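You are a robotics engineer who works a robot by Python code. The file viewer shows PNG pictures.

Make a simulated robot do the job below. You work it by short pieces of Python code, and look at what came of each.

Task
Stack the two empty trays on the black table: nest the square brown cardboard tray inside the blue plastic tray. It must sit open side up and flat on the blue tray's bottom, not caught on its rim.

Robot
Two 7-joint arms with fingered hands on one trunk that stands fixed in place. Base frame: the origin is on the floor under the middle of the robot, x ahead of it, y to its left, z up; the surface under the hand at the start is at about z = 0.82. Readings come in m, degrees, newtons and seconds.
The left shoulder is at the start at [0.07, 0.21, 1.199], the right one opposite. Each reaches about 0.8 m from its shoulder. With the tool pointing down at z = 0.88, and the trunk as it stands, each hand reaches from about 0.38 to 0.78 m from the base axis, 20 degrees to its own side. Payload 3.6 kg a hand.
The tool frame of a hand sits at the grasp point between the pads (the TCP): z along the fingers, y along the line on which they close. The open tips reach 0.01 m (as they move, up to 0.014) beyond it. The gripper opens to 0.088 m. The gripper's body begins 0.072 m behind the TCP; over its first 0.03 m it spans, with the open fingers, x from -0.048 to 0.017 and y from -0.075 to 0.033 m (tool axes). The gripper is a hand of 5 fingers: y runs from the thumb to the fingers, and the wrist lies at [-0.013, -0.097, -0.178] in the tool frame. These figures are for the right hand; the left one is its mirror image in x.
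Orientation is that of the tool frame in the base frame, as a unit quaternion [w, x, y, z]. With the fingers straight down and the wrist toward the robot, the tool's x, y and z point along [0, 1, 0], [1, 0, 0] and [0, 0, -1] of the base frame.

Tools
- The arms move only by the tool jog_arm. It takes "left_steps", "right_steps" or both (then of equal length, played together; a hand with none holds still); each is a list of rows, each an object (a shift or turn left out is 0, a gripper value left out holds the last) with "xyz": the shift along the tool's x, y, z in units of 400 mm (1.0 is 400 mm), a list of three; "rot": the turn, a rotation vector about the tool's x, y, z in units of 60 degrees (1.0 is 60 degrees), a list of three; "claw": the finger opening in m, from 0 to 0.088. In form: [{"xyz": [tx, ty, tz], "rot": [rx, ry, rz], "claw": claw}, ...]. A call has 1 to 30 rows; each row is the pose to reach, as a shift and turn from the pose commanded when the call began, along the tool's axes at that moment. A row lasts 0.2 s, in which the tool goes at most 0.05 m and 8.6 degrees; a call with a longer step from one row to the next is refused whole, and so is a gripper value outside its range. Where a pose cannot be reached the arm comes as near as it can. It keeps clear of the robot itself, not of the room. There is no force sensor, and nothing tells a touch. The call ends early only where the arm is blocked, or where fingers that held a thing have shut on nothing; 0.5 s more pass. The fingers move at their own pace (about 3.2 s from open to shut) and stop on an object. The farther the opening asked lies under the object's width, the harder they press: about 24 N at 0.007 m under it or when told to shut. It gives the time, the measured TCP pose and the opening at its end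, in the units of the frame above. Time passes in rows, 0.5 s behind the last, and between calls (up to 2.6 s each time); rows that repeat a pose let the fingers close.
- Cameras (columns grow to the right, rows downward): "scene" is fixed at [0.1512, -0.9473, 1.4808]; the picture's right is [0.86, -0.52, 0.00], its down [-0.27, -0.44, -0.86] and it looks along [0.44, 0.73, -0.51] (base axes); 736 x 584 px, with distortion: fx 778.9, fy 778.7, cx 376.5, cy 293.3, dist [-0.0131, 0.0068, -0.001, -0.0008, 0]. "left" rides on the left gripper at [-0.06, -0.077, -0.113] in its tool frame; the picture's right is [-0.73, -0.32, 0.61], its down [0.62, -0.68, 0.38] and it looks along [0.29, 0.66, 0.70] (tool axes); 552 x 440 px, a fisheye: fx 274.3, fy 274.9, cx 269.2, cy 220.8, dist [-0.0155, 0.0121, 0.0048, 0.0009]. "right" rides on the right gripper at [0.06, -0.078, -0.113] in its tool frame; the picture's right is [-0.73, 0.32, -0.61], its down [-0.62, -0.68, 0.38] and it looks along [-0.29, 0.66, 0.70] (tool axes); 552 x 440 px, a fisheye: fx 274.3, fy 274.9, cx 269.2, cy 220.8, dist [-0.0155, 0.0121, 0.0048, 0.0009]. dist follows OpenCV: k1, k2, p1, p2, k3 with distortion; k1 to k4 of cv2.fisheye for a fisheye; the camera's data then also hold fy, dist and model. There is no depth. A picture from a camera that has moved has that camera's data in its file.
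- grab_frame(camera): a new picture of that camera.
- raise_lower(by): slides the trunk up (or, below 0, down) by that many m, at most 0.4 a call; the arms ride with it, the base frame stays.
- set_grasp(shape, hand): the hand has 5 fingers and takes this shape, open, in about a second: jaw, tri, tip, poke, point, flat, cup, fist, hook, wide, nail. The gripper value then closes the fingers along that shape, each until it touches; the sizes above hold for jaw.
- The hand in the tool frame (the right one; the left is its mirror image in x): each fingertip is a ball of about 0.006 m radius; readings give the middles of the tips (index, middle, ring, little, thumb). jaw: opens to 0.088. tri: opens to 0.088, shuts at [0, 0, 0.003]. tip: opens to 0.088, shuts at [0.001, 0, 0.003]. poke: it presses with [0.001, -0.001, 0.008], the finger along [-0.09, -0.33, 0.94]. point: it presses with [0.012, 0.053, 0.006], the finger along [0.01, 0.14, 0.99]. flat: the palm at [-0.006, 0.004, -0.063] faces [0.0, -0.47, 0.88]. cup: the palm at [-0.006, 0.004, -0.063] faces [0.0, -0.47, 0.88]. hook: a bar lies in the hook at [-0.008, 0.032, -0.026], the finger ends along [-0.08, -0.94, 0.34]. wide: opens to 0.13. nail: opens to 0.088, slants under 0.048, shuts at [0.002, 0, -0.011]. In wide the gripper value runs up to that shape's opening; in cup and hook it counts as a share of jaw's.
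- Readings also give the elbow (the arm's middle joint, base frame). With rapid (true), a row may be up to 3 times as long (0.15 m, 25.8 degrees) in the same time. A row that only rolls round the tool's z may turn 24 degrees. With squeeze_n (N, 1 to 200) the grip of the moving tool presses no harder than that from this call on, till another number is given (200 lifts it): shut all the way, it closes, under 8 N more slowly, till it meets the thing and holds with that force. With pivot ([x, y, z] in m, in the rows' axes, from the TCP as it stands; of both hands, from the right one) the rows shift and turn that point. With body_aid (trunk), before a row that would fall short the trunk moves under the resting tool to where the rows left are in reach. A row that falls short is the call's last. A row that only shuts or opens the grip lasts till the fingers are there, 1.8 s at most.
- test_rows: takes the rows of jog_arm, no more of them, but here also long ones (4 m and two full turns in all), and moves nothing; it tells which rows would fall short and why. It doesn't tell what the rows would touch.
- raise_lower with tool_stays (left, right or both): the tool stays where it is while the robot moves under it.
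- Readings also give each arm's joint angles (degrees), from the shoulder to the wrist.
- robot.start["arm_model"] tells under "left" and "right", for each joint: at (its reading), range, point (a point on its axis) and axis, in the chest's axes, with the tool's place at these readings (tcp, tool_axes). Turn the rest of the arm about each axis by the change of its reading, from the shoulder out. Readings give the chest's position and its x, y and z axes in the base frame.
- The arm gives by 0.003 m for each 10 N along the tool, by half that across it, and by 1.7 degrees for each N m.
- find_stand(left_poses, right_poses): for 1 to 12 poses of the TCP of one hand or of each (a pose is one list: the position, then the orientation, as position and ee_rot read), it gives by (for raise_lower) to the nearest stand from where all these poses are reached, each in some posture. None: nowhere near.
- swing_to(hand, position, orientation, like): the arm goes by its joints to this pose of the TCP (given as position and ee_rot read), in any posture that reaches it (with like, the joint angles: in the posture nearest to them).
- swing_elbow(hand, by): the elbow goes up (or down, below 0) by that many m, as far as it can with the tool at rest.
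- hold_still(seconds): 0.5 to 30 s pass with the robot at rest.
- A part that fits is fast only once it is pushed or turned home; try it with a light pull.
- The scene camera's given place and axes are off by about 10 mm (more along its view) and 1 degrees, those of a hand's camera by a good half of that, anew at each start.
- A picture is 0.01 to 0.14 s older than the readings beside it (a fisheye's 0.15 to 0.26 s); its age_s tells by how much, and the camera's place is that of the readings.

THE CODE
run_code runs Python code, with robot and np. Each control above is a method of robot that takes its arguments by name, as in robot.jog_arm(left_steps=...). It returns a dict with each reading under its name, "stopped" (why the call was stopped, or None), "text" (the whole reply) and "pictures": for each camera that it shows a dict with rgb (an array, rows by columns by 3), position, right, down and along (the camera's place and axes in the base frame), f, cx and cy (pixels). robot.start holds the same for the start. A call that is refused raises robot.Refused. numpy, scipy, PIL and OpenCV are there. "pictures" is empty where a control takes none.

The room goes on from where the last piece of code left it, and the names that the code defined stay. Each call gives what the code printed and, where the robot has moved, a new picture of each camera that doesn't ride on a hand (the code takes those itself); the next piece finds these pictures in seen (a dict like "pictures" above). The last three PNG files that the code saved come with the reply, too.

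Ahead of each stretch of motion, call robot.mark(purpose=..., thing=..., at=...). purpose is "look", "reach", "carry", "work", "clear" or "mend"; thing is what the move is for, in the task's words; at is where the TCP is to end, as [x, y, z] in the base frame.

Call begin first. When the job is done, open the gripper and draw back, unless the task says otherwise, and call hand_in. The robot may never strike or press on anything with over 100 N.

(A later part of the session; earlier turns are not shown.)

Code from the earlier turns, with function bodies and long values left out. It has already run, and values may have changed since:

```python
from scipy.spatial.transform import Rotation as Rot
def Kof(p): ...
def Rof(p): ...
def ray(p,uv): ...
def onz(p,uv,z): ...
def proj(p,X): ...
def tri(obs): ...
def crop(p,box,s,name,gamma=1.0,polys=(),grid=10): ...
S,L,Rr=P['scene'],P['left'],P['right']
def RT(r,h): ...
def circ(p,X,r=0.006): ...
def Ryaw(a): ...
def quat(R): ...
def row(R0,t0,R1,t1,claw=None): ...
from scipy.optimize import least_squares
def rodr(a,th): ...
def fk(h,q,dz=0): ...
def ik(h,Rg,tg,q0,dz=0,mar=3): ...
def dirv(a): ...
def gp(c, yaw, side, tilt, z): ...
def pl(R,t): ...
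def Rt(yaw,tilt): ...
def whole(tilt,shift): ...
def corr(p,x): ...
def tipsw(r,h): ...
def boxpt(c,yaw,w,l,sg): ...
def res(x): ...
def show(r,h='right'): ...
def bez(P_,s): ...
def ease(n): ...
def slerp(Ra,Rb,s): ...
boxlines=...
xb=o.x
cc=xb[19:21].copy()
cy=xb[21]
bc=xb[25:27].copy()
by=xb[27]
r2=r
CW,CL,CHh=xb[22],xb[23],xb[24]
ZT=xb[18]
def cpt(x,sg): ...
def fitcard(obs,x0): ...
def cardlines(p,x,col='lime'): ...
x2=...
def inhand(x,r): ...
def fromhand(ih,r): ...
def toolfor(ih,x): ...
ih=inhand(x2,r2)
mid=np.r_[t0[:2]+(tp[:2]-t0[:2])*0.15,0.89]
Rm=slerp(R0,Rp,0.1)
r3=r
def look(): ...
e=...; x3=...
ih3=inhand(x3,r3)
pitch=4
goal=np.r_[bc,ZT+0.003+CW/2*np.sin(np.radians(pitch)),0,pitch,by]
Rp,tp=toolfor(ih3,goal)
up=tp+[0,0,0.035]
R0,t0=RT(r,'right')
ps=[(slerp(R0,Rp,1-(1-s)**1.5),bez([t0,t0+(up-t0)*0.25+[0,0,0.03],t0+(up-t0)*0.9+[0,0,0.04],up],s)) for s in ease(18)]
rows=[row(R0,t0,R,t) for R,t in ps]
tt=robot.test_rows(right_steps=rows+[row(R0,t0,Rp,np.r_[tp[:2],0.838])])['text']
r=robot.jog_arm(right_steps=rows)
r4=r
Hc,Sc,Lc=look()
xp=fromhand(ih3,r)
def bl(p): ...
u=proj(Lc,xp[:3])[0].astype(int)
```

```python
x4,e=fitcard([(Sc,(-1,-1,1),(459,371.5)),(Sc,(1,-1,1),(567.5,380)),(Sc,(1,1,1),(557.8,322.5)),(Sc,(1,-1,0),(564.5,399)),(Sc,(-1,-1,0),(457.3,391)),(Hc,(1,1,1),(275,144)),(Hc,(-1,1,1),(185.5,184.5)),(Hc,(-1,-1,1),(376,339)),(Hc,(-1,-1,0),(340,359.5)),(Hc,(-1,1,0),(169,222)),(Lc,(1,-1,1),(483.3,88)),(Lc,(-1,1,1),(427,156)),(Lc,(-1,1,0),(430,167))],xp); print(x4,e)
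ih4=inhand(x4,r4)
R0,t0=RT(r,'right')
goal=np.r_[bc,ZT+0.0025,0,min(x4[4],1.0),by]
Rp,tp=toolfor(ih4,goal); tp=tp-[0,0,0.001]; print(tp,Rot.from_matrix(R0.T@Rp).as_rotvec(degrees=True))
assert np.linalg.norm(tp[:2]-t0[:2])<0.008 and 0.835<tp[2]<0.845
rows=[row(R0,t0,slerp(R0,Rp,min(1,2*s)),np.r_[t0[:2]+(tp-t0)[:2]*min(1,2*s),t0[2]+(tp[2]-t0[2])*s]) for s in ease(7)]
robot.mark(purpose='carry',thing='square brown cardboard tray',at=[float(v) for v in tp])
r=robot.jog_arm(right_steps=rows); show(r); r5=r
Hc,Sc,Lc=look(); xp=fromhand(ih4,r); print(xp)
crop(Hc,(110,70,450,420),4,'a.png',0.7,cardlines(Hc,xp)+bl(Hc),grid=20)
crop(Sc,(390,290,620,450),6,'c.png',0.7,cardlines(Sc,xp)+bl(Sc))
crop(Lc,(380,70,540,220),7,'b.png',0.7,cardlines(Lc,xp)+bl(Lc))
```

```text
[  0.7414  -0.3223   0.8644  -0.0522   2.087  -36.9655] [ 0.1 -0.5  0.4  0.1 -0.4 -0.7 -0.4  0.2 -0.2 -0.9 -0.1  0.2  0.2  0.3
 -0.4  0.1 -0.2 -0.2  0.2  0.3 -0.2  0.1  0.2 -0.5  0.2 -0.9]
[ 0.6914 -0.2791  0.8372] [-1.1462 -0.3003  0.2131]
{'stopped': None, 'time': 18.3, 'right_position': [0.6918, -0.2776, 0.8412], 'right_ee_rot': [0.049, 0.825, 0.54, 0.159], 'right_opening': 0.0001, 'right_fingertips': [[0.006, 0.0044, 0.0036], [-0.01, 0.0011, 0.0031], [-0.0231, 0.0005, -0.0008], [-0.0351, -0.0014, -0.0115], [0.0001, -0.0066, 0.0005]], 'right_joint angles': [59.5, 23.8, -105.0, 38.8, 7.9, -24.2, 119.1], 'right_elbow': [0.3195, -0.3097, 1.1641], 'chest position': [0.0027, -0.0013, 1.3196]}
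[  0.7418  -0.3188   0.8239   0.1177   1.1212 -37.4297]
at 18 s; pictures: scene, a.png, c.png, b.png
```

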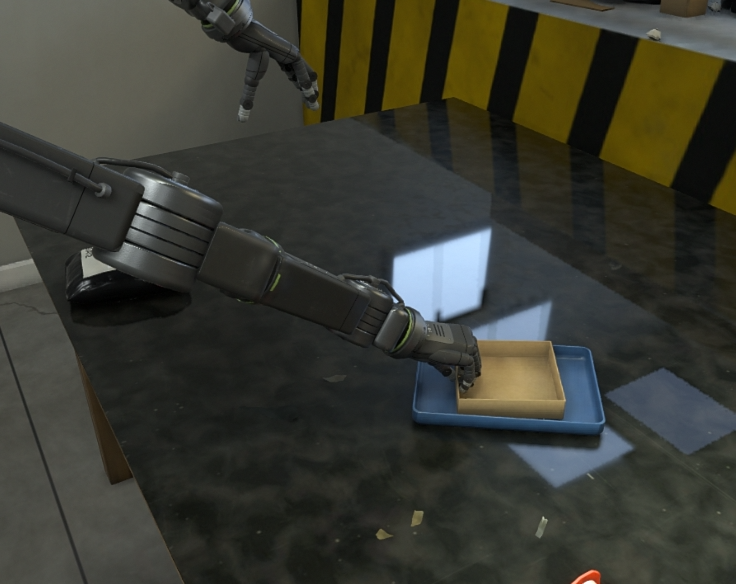

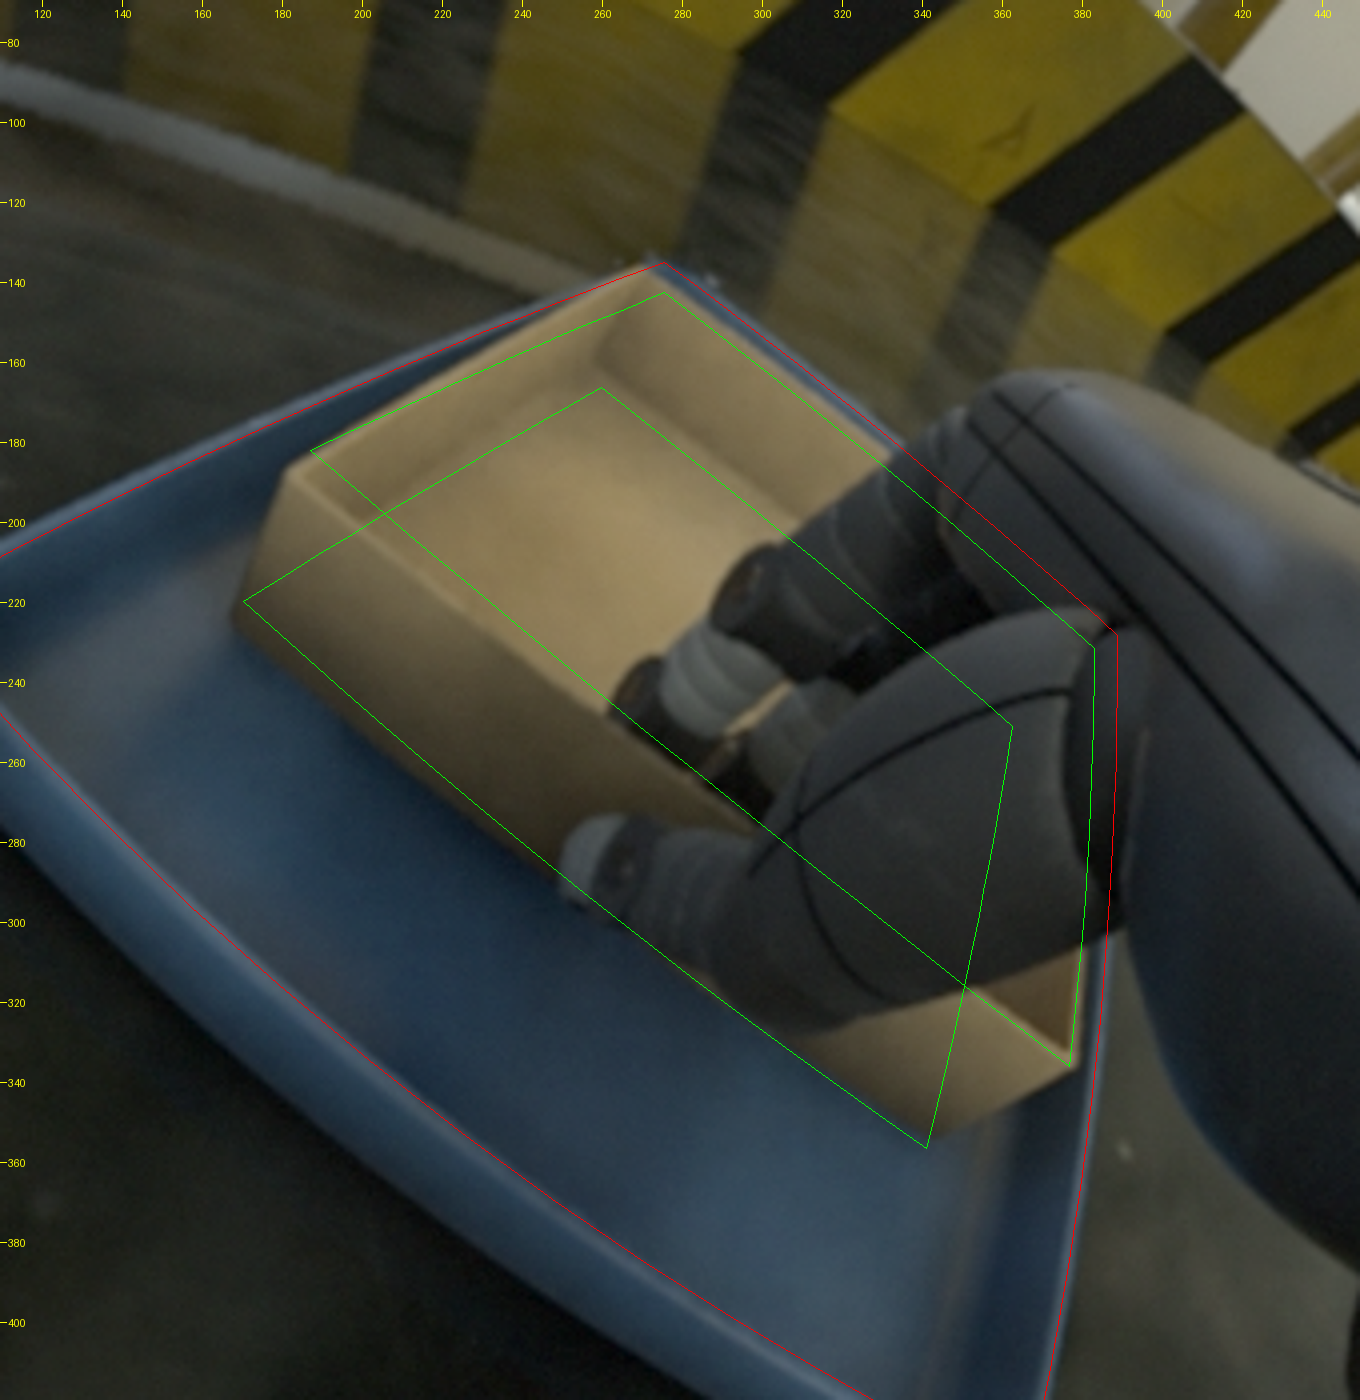

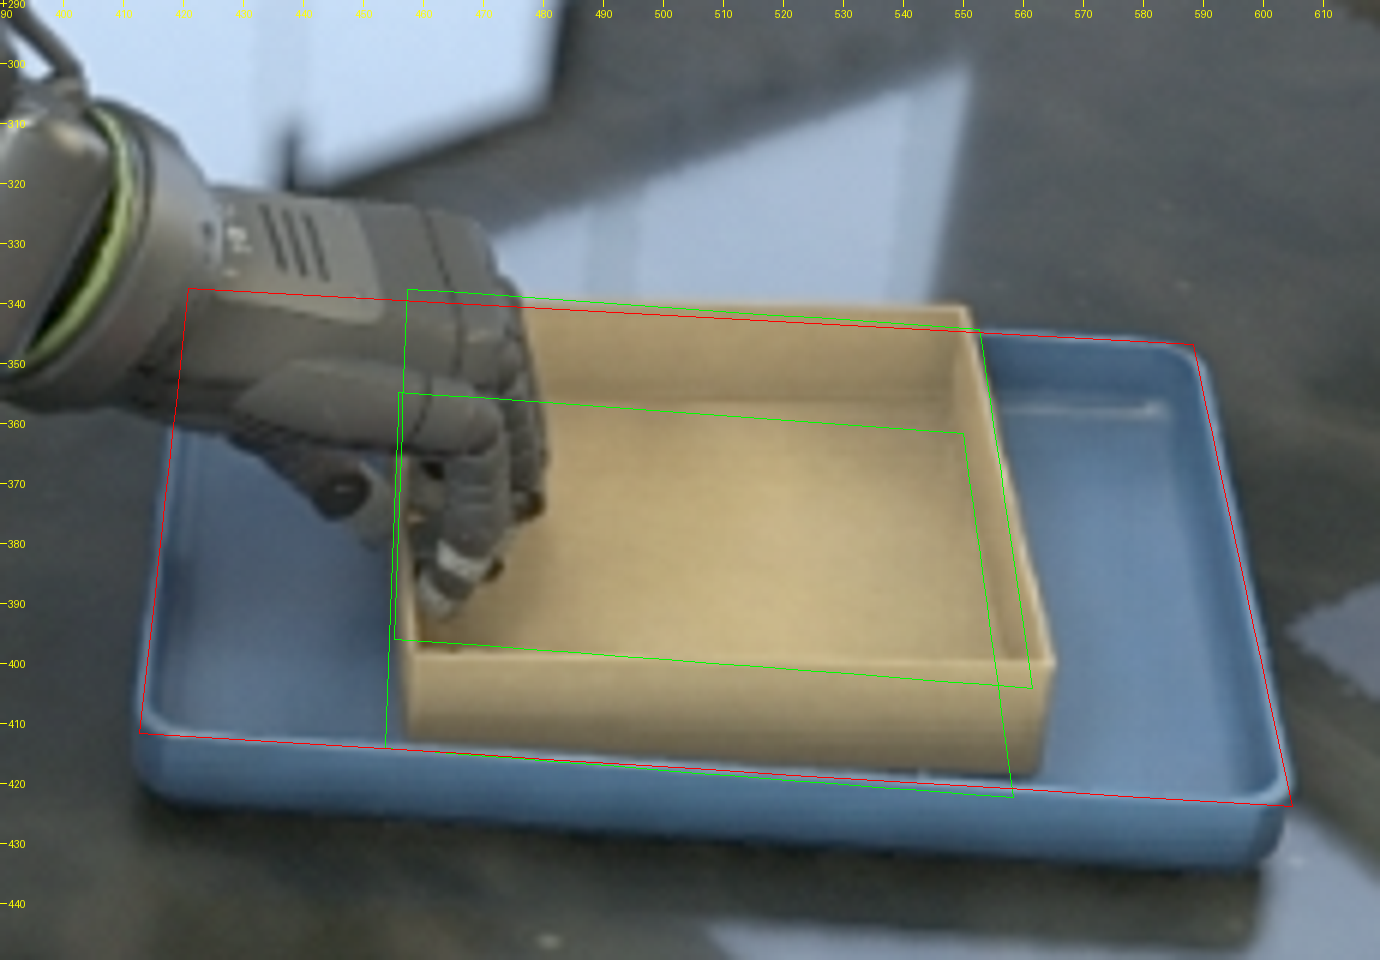

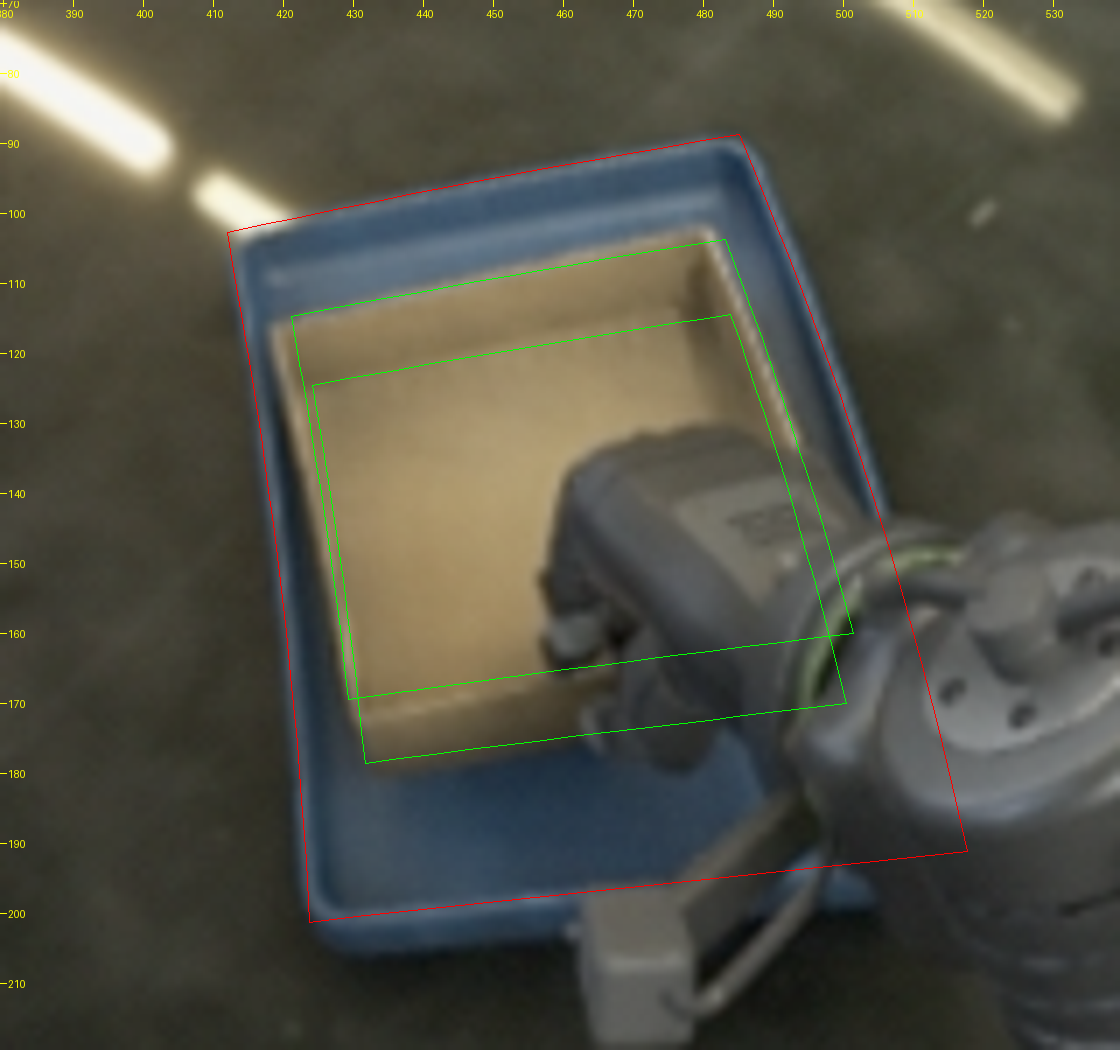

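```python
x5,e=fitcard([(Sc,(-1,-1,1),(458,398.3)),(Sc,(1,-1,1),(564.5,399.7)),(Sc,(1,1,1),(549.8,341)),(Hc,(1,1,1),(270.5,136.5)),(Hc,(-1,1,1),(182,187.5)),(Hc,(-1,-1,1),(377.5,335)),(Hc,(-1,-1,0),(343,354.5)),(Hc,(-1,1,0),(167,224.5)),(Lc,(1,-1,1),(480.8,102.7)),(Lc,(1,1,1),(418.7,116.5)),(Lc,(-1,1,1),(430,172.5))],xp); print(x5,e)
def rep(x):
    for a in (-1,1):
        for b in (-1,1):
            c=cpt(x,(a,b,0)); print(a,b,'along',round((c[:2]-bc)@dirv(by),4),'across',round((c[:2]-bc)@dirv(by+90),4),'over table',round(c[2]-ZT,4))
rep(x5); print(xb[28]/2,xb[29]/2)
S0=corr(S,xb[:6]); W=onz(S0,[(450,351),(540,356)],ZT+0.005); print((W[:,:2]-bc)@dirv(by+90))
```

```text
[  0.743   -0.3167   0.8248   0.2253  -0.465  -34.3129] [-0.8 -1.  -1.2 -0.1 -0.7 -0.8 -0.2  0.8  1.   0.2 -0.2 -0.3 -0.8 -0.4
  0.4  0.5 -0.9 -0.3 -0.3 -0.4  0.3 -0.6]
-1 -1 along -0.0637 across -0.0657 over table 0.0055
-1 1 along -0.071 across 0.0664 over table 0.006
1 -1 along 0.0691 across -0.0584 over table 0.0066
1 1 along 0.0617 across 0.0737 over table 0.0071
0.11866803216643126 0.08388602748784484
[0.0791 0.0794]
at 18 s; pictures: none, as the robot has not moved
```

```python
R0,t0=Rp,tp   # pose last commanded
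rel=t0+[0,0,0.004]
end=np.array([0.56,-0.27,0.97]); Re=slerp(R0,Rt(-15,10),0.5)
rows=[row(R0,t0,R0,rel),row(R0,t0,R0,rel,0.03)]
for s in ease(10):
    t=bez([rel,rel+[0,0,0.07],rel+[-0.02,0.003,0.11],end],s)
    rows.append(row(R0,t0,slerp(R0,Re,s*s),t,0.03 if t[2]<0.89 else 0.088))
robot.mark(purpose='clear',thing='square brown cardboard tray',at=[float(v) for v in end])
r=robot.jog_arm(right_steps=rows[:2]); show(r)
assert r['right_opening']>0.024
R0,t0=Rp,rel
rows=[]
for s in ease(10):
    t=bez([rel,rel+[0,0,0.07],rel+[-0.02,0.003,0.11],end],s)
    rows.append(row(R0,t0,slerp(R0,Re,s*s),t,0.03 if t[2]<0.89 else 0.088))
tt=robot.test_rows(right_steps=rows)['text']; print(tt); assert 'every row' in tt
r=robot.jog_arm(right_steps=rows); show(r)
Hc,Sc,Lc=look()
u=proj(Hc,x5[:3])[0].astype(int)
crop(Hc,(u[0]-110,u[1]-90,u[0]+110,u[1]+100),6,'a.png',0.7,grid=10)
crop(Sc,(390,310,620,450),6,'c.png',0.7,bl(Sc))
crop(Lc,(380,70,540,220),7,'b.png',0.7,bl(Lc))
```

```text
{'stopped': None, 'time': 20.0, 'right_position': [0.6925, -0.2792, 0.8422], 'right_ee_rot': [0.049, 0.826, 0.54, 0.158], 'right_opening': 0.03, 'right_fingertips': [[0.005, 0.0204, 0.0035], [-0.0087, 0.0208, 0.0035], [-0.0229, 0.0214, 0.0014], [-0.0358, 0.0227, -0.0107], [-0.0007, -0.0208, 0.0017]], 'right_joint angles': [59.7, 24.3, -105.0, 40.1, 8.0, -24.9, 118.9], 'right_elbow': [0.316, -0.3123, 1.1655], 'chest position': [0.0049, -0.0021, 1.3195]}
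every row is in reach
right fingertips at the last pose, as now bent (base frame): [[0.581, -0.272, 0.971], [0.577, -0.285, 0.968], [0.572, -0.298, 0.968], [0.568, -0.312, 0.976], [0.541, -0.262, 0.966]]
{'stopped': None, 'time': 22.5, 'right_position': [0.5606, -0.2698, 0.9701], 'right_ee_rot': [-0.002, 0.809, 0.577, 0.116], 'right_opening': 0.0821, 'right_fingertips': [[0.0045, 0.0497, 0.0022], [-0.0093, 0.0494, 0.0034], [-0.0221, 0.0512, -0.0003], [-0.0359, 0.0459, -0.0145], [0.0002, -0.0493, 0.001]], 'right_joint angles': [79.7, 57.6, -112.4, 104.9, 20.8, -49.7, 107.4], 'right_elbow': [0.2511, -0.4566, 1.2746], 'chest position': [0.004, -0.0019, 1.3175]}
at 23 s; pictures: scene, a.png, c.png, b.png
```

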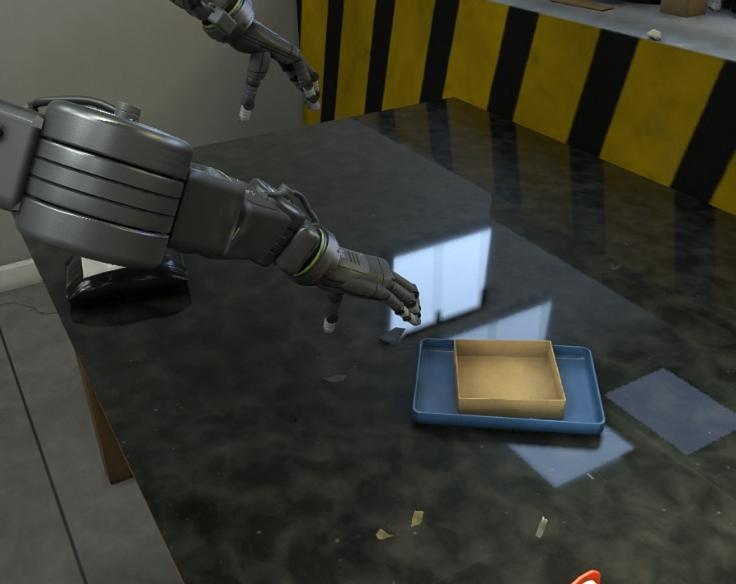

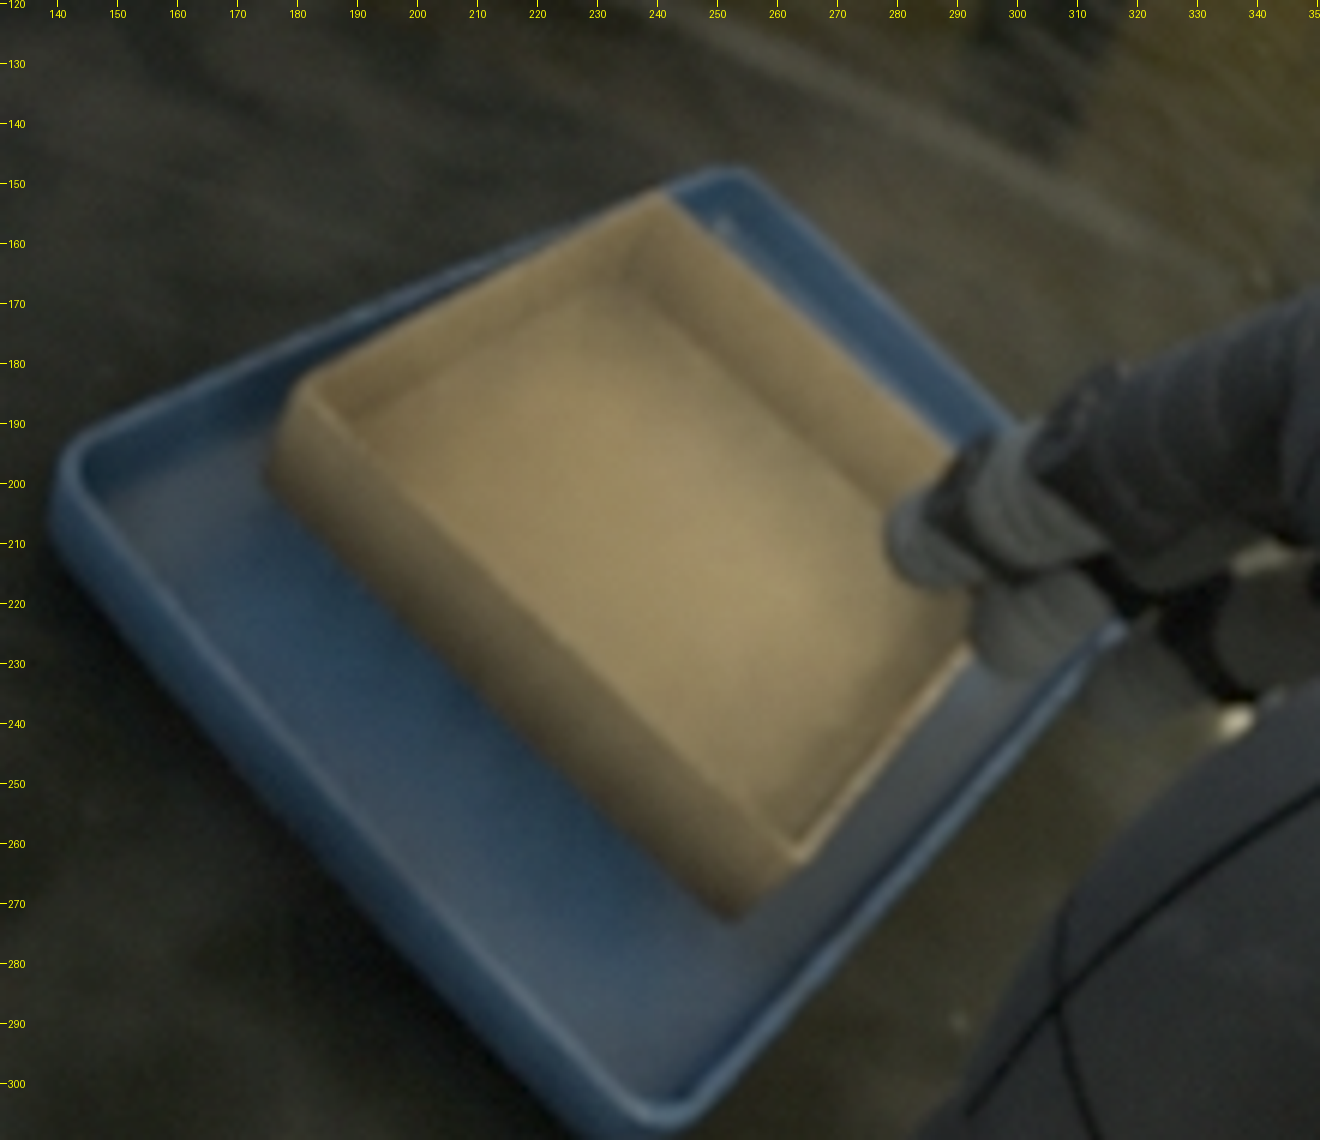

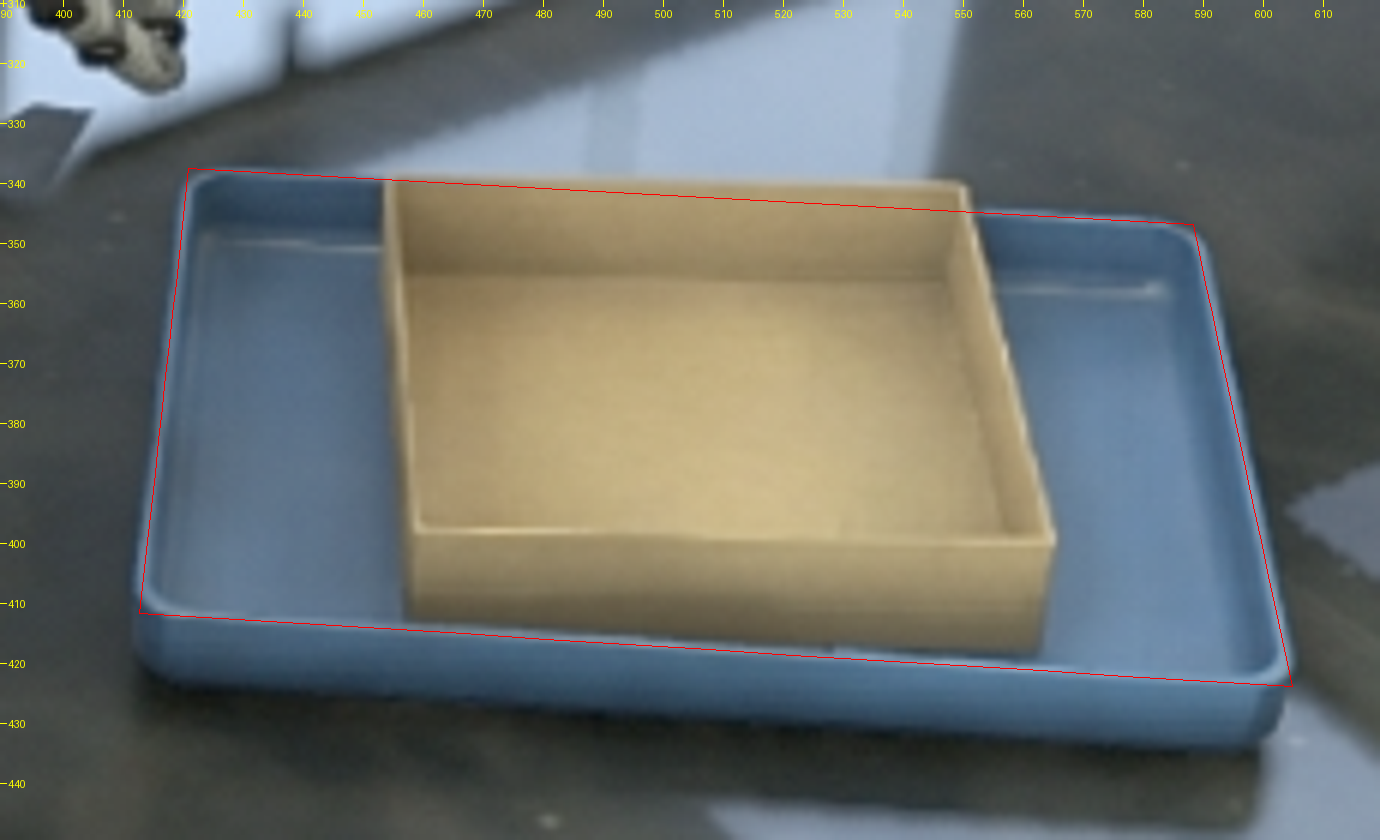

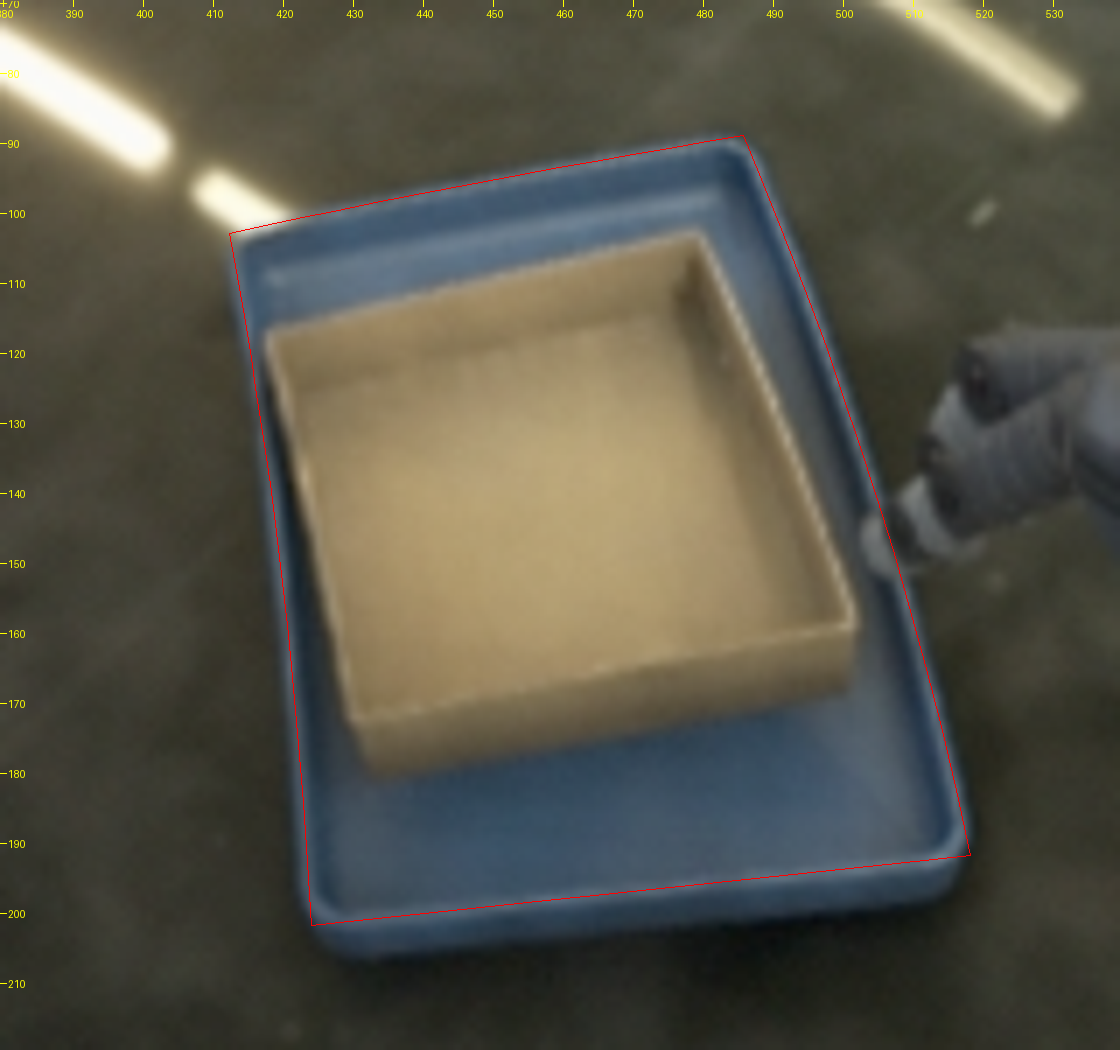

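```python
x6,e=fitcard([(Sc,(-1,-1,1),(458.5,398)),(Sc,(1,-1,1),(564.5,399.6)),(Sc,(1,1,1),(549.8,340.7)),(Sc,(-1,1,1),(454.3,339.5)),(Hc,(1,1,1),(240.5,152)),(Hc,(-1,1,1),(181,183.5)),(Hc,(-1,-1,1),(263.5,262.3)),(Hc,(-1,-1,0),(252.5,273)),(Hc,(-1,1,0),(175,198.5)),(Lc,(1,-1,1),(479.2,103)),(Lc,(1,1,1),(417.7,117.3)),(Lc,(-1,1,1),(430,172.7)),(Lc,(-1,-1,1),(501.3,158.7)),(Lc,(-1,-1,0),(500.5,168)),(Lc,(-1,1,0),(432.5,181))],x5); print(x6,e); rep(x6)
```

```text
[  0.7445  -0.3163   0.8224  -0.0582  -0.3352 -33.6357] [ 0.1  0.3 -0.1  0.4 -0.8  0.3 -0.1  0.3  0.9 -0.8  0.4 -0.3  0.3 -1.5
 -0.5 -0.8 -0.   0.5  0.  -0.1  0.3 -0.   0.5  0.2  0.2  0.4 -0.   0.8
  0.3  0.5]
-1 -1 along -0.0619 across -0.0652 over table 0.0036
-1 1 along -0.0707 across 0.0668 over table 0.0035
1 -1 along 0.0708 across -0.0563 over table 0.0044
1 1 along 0.0619 across 0.0757 over table 0.0043
at 23 s; pictures: none, as the robot has not moved
```

Request:
hand_in()

```text
Handed in.
```

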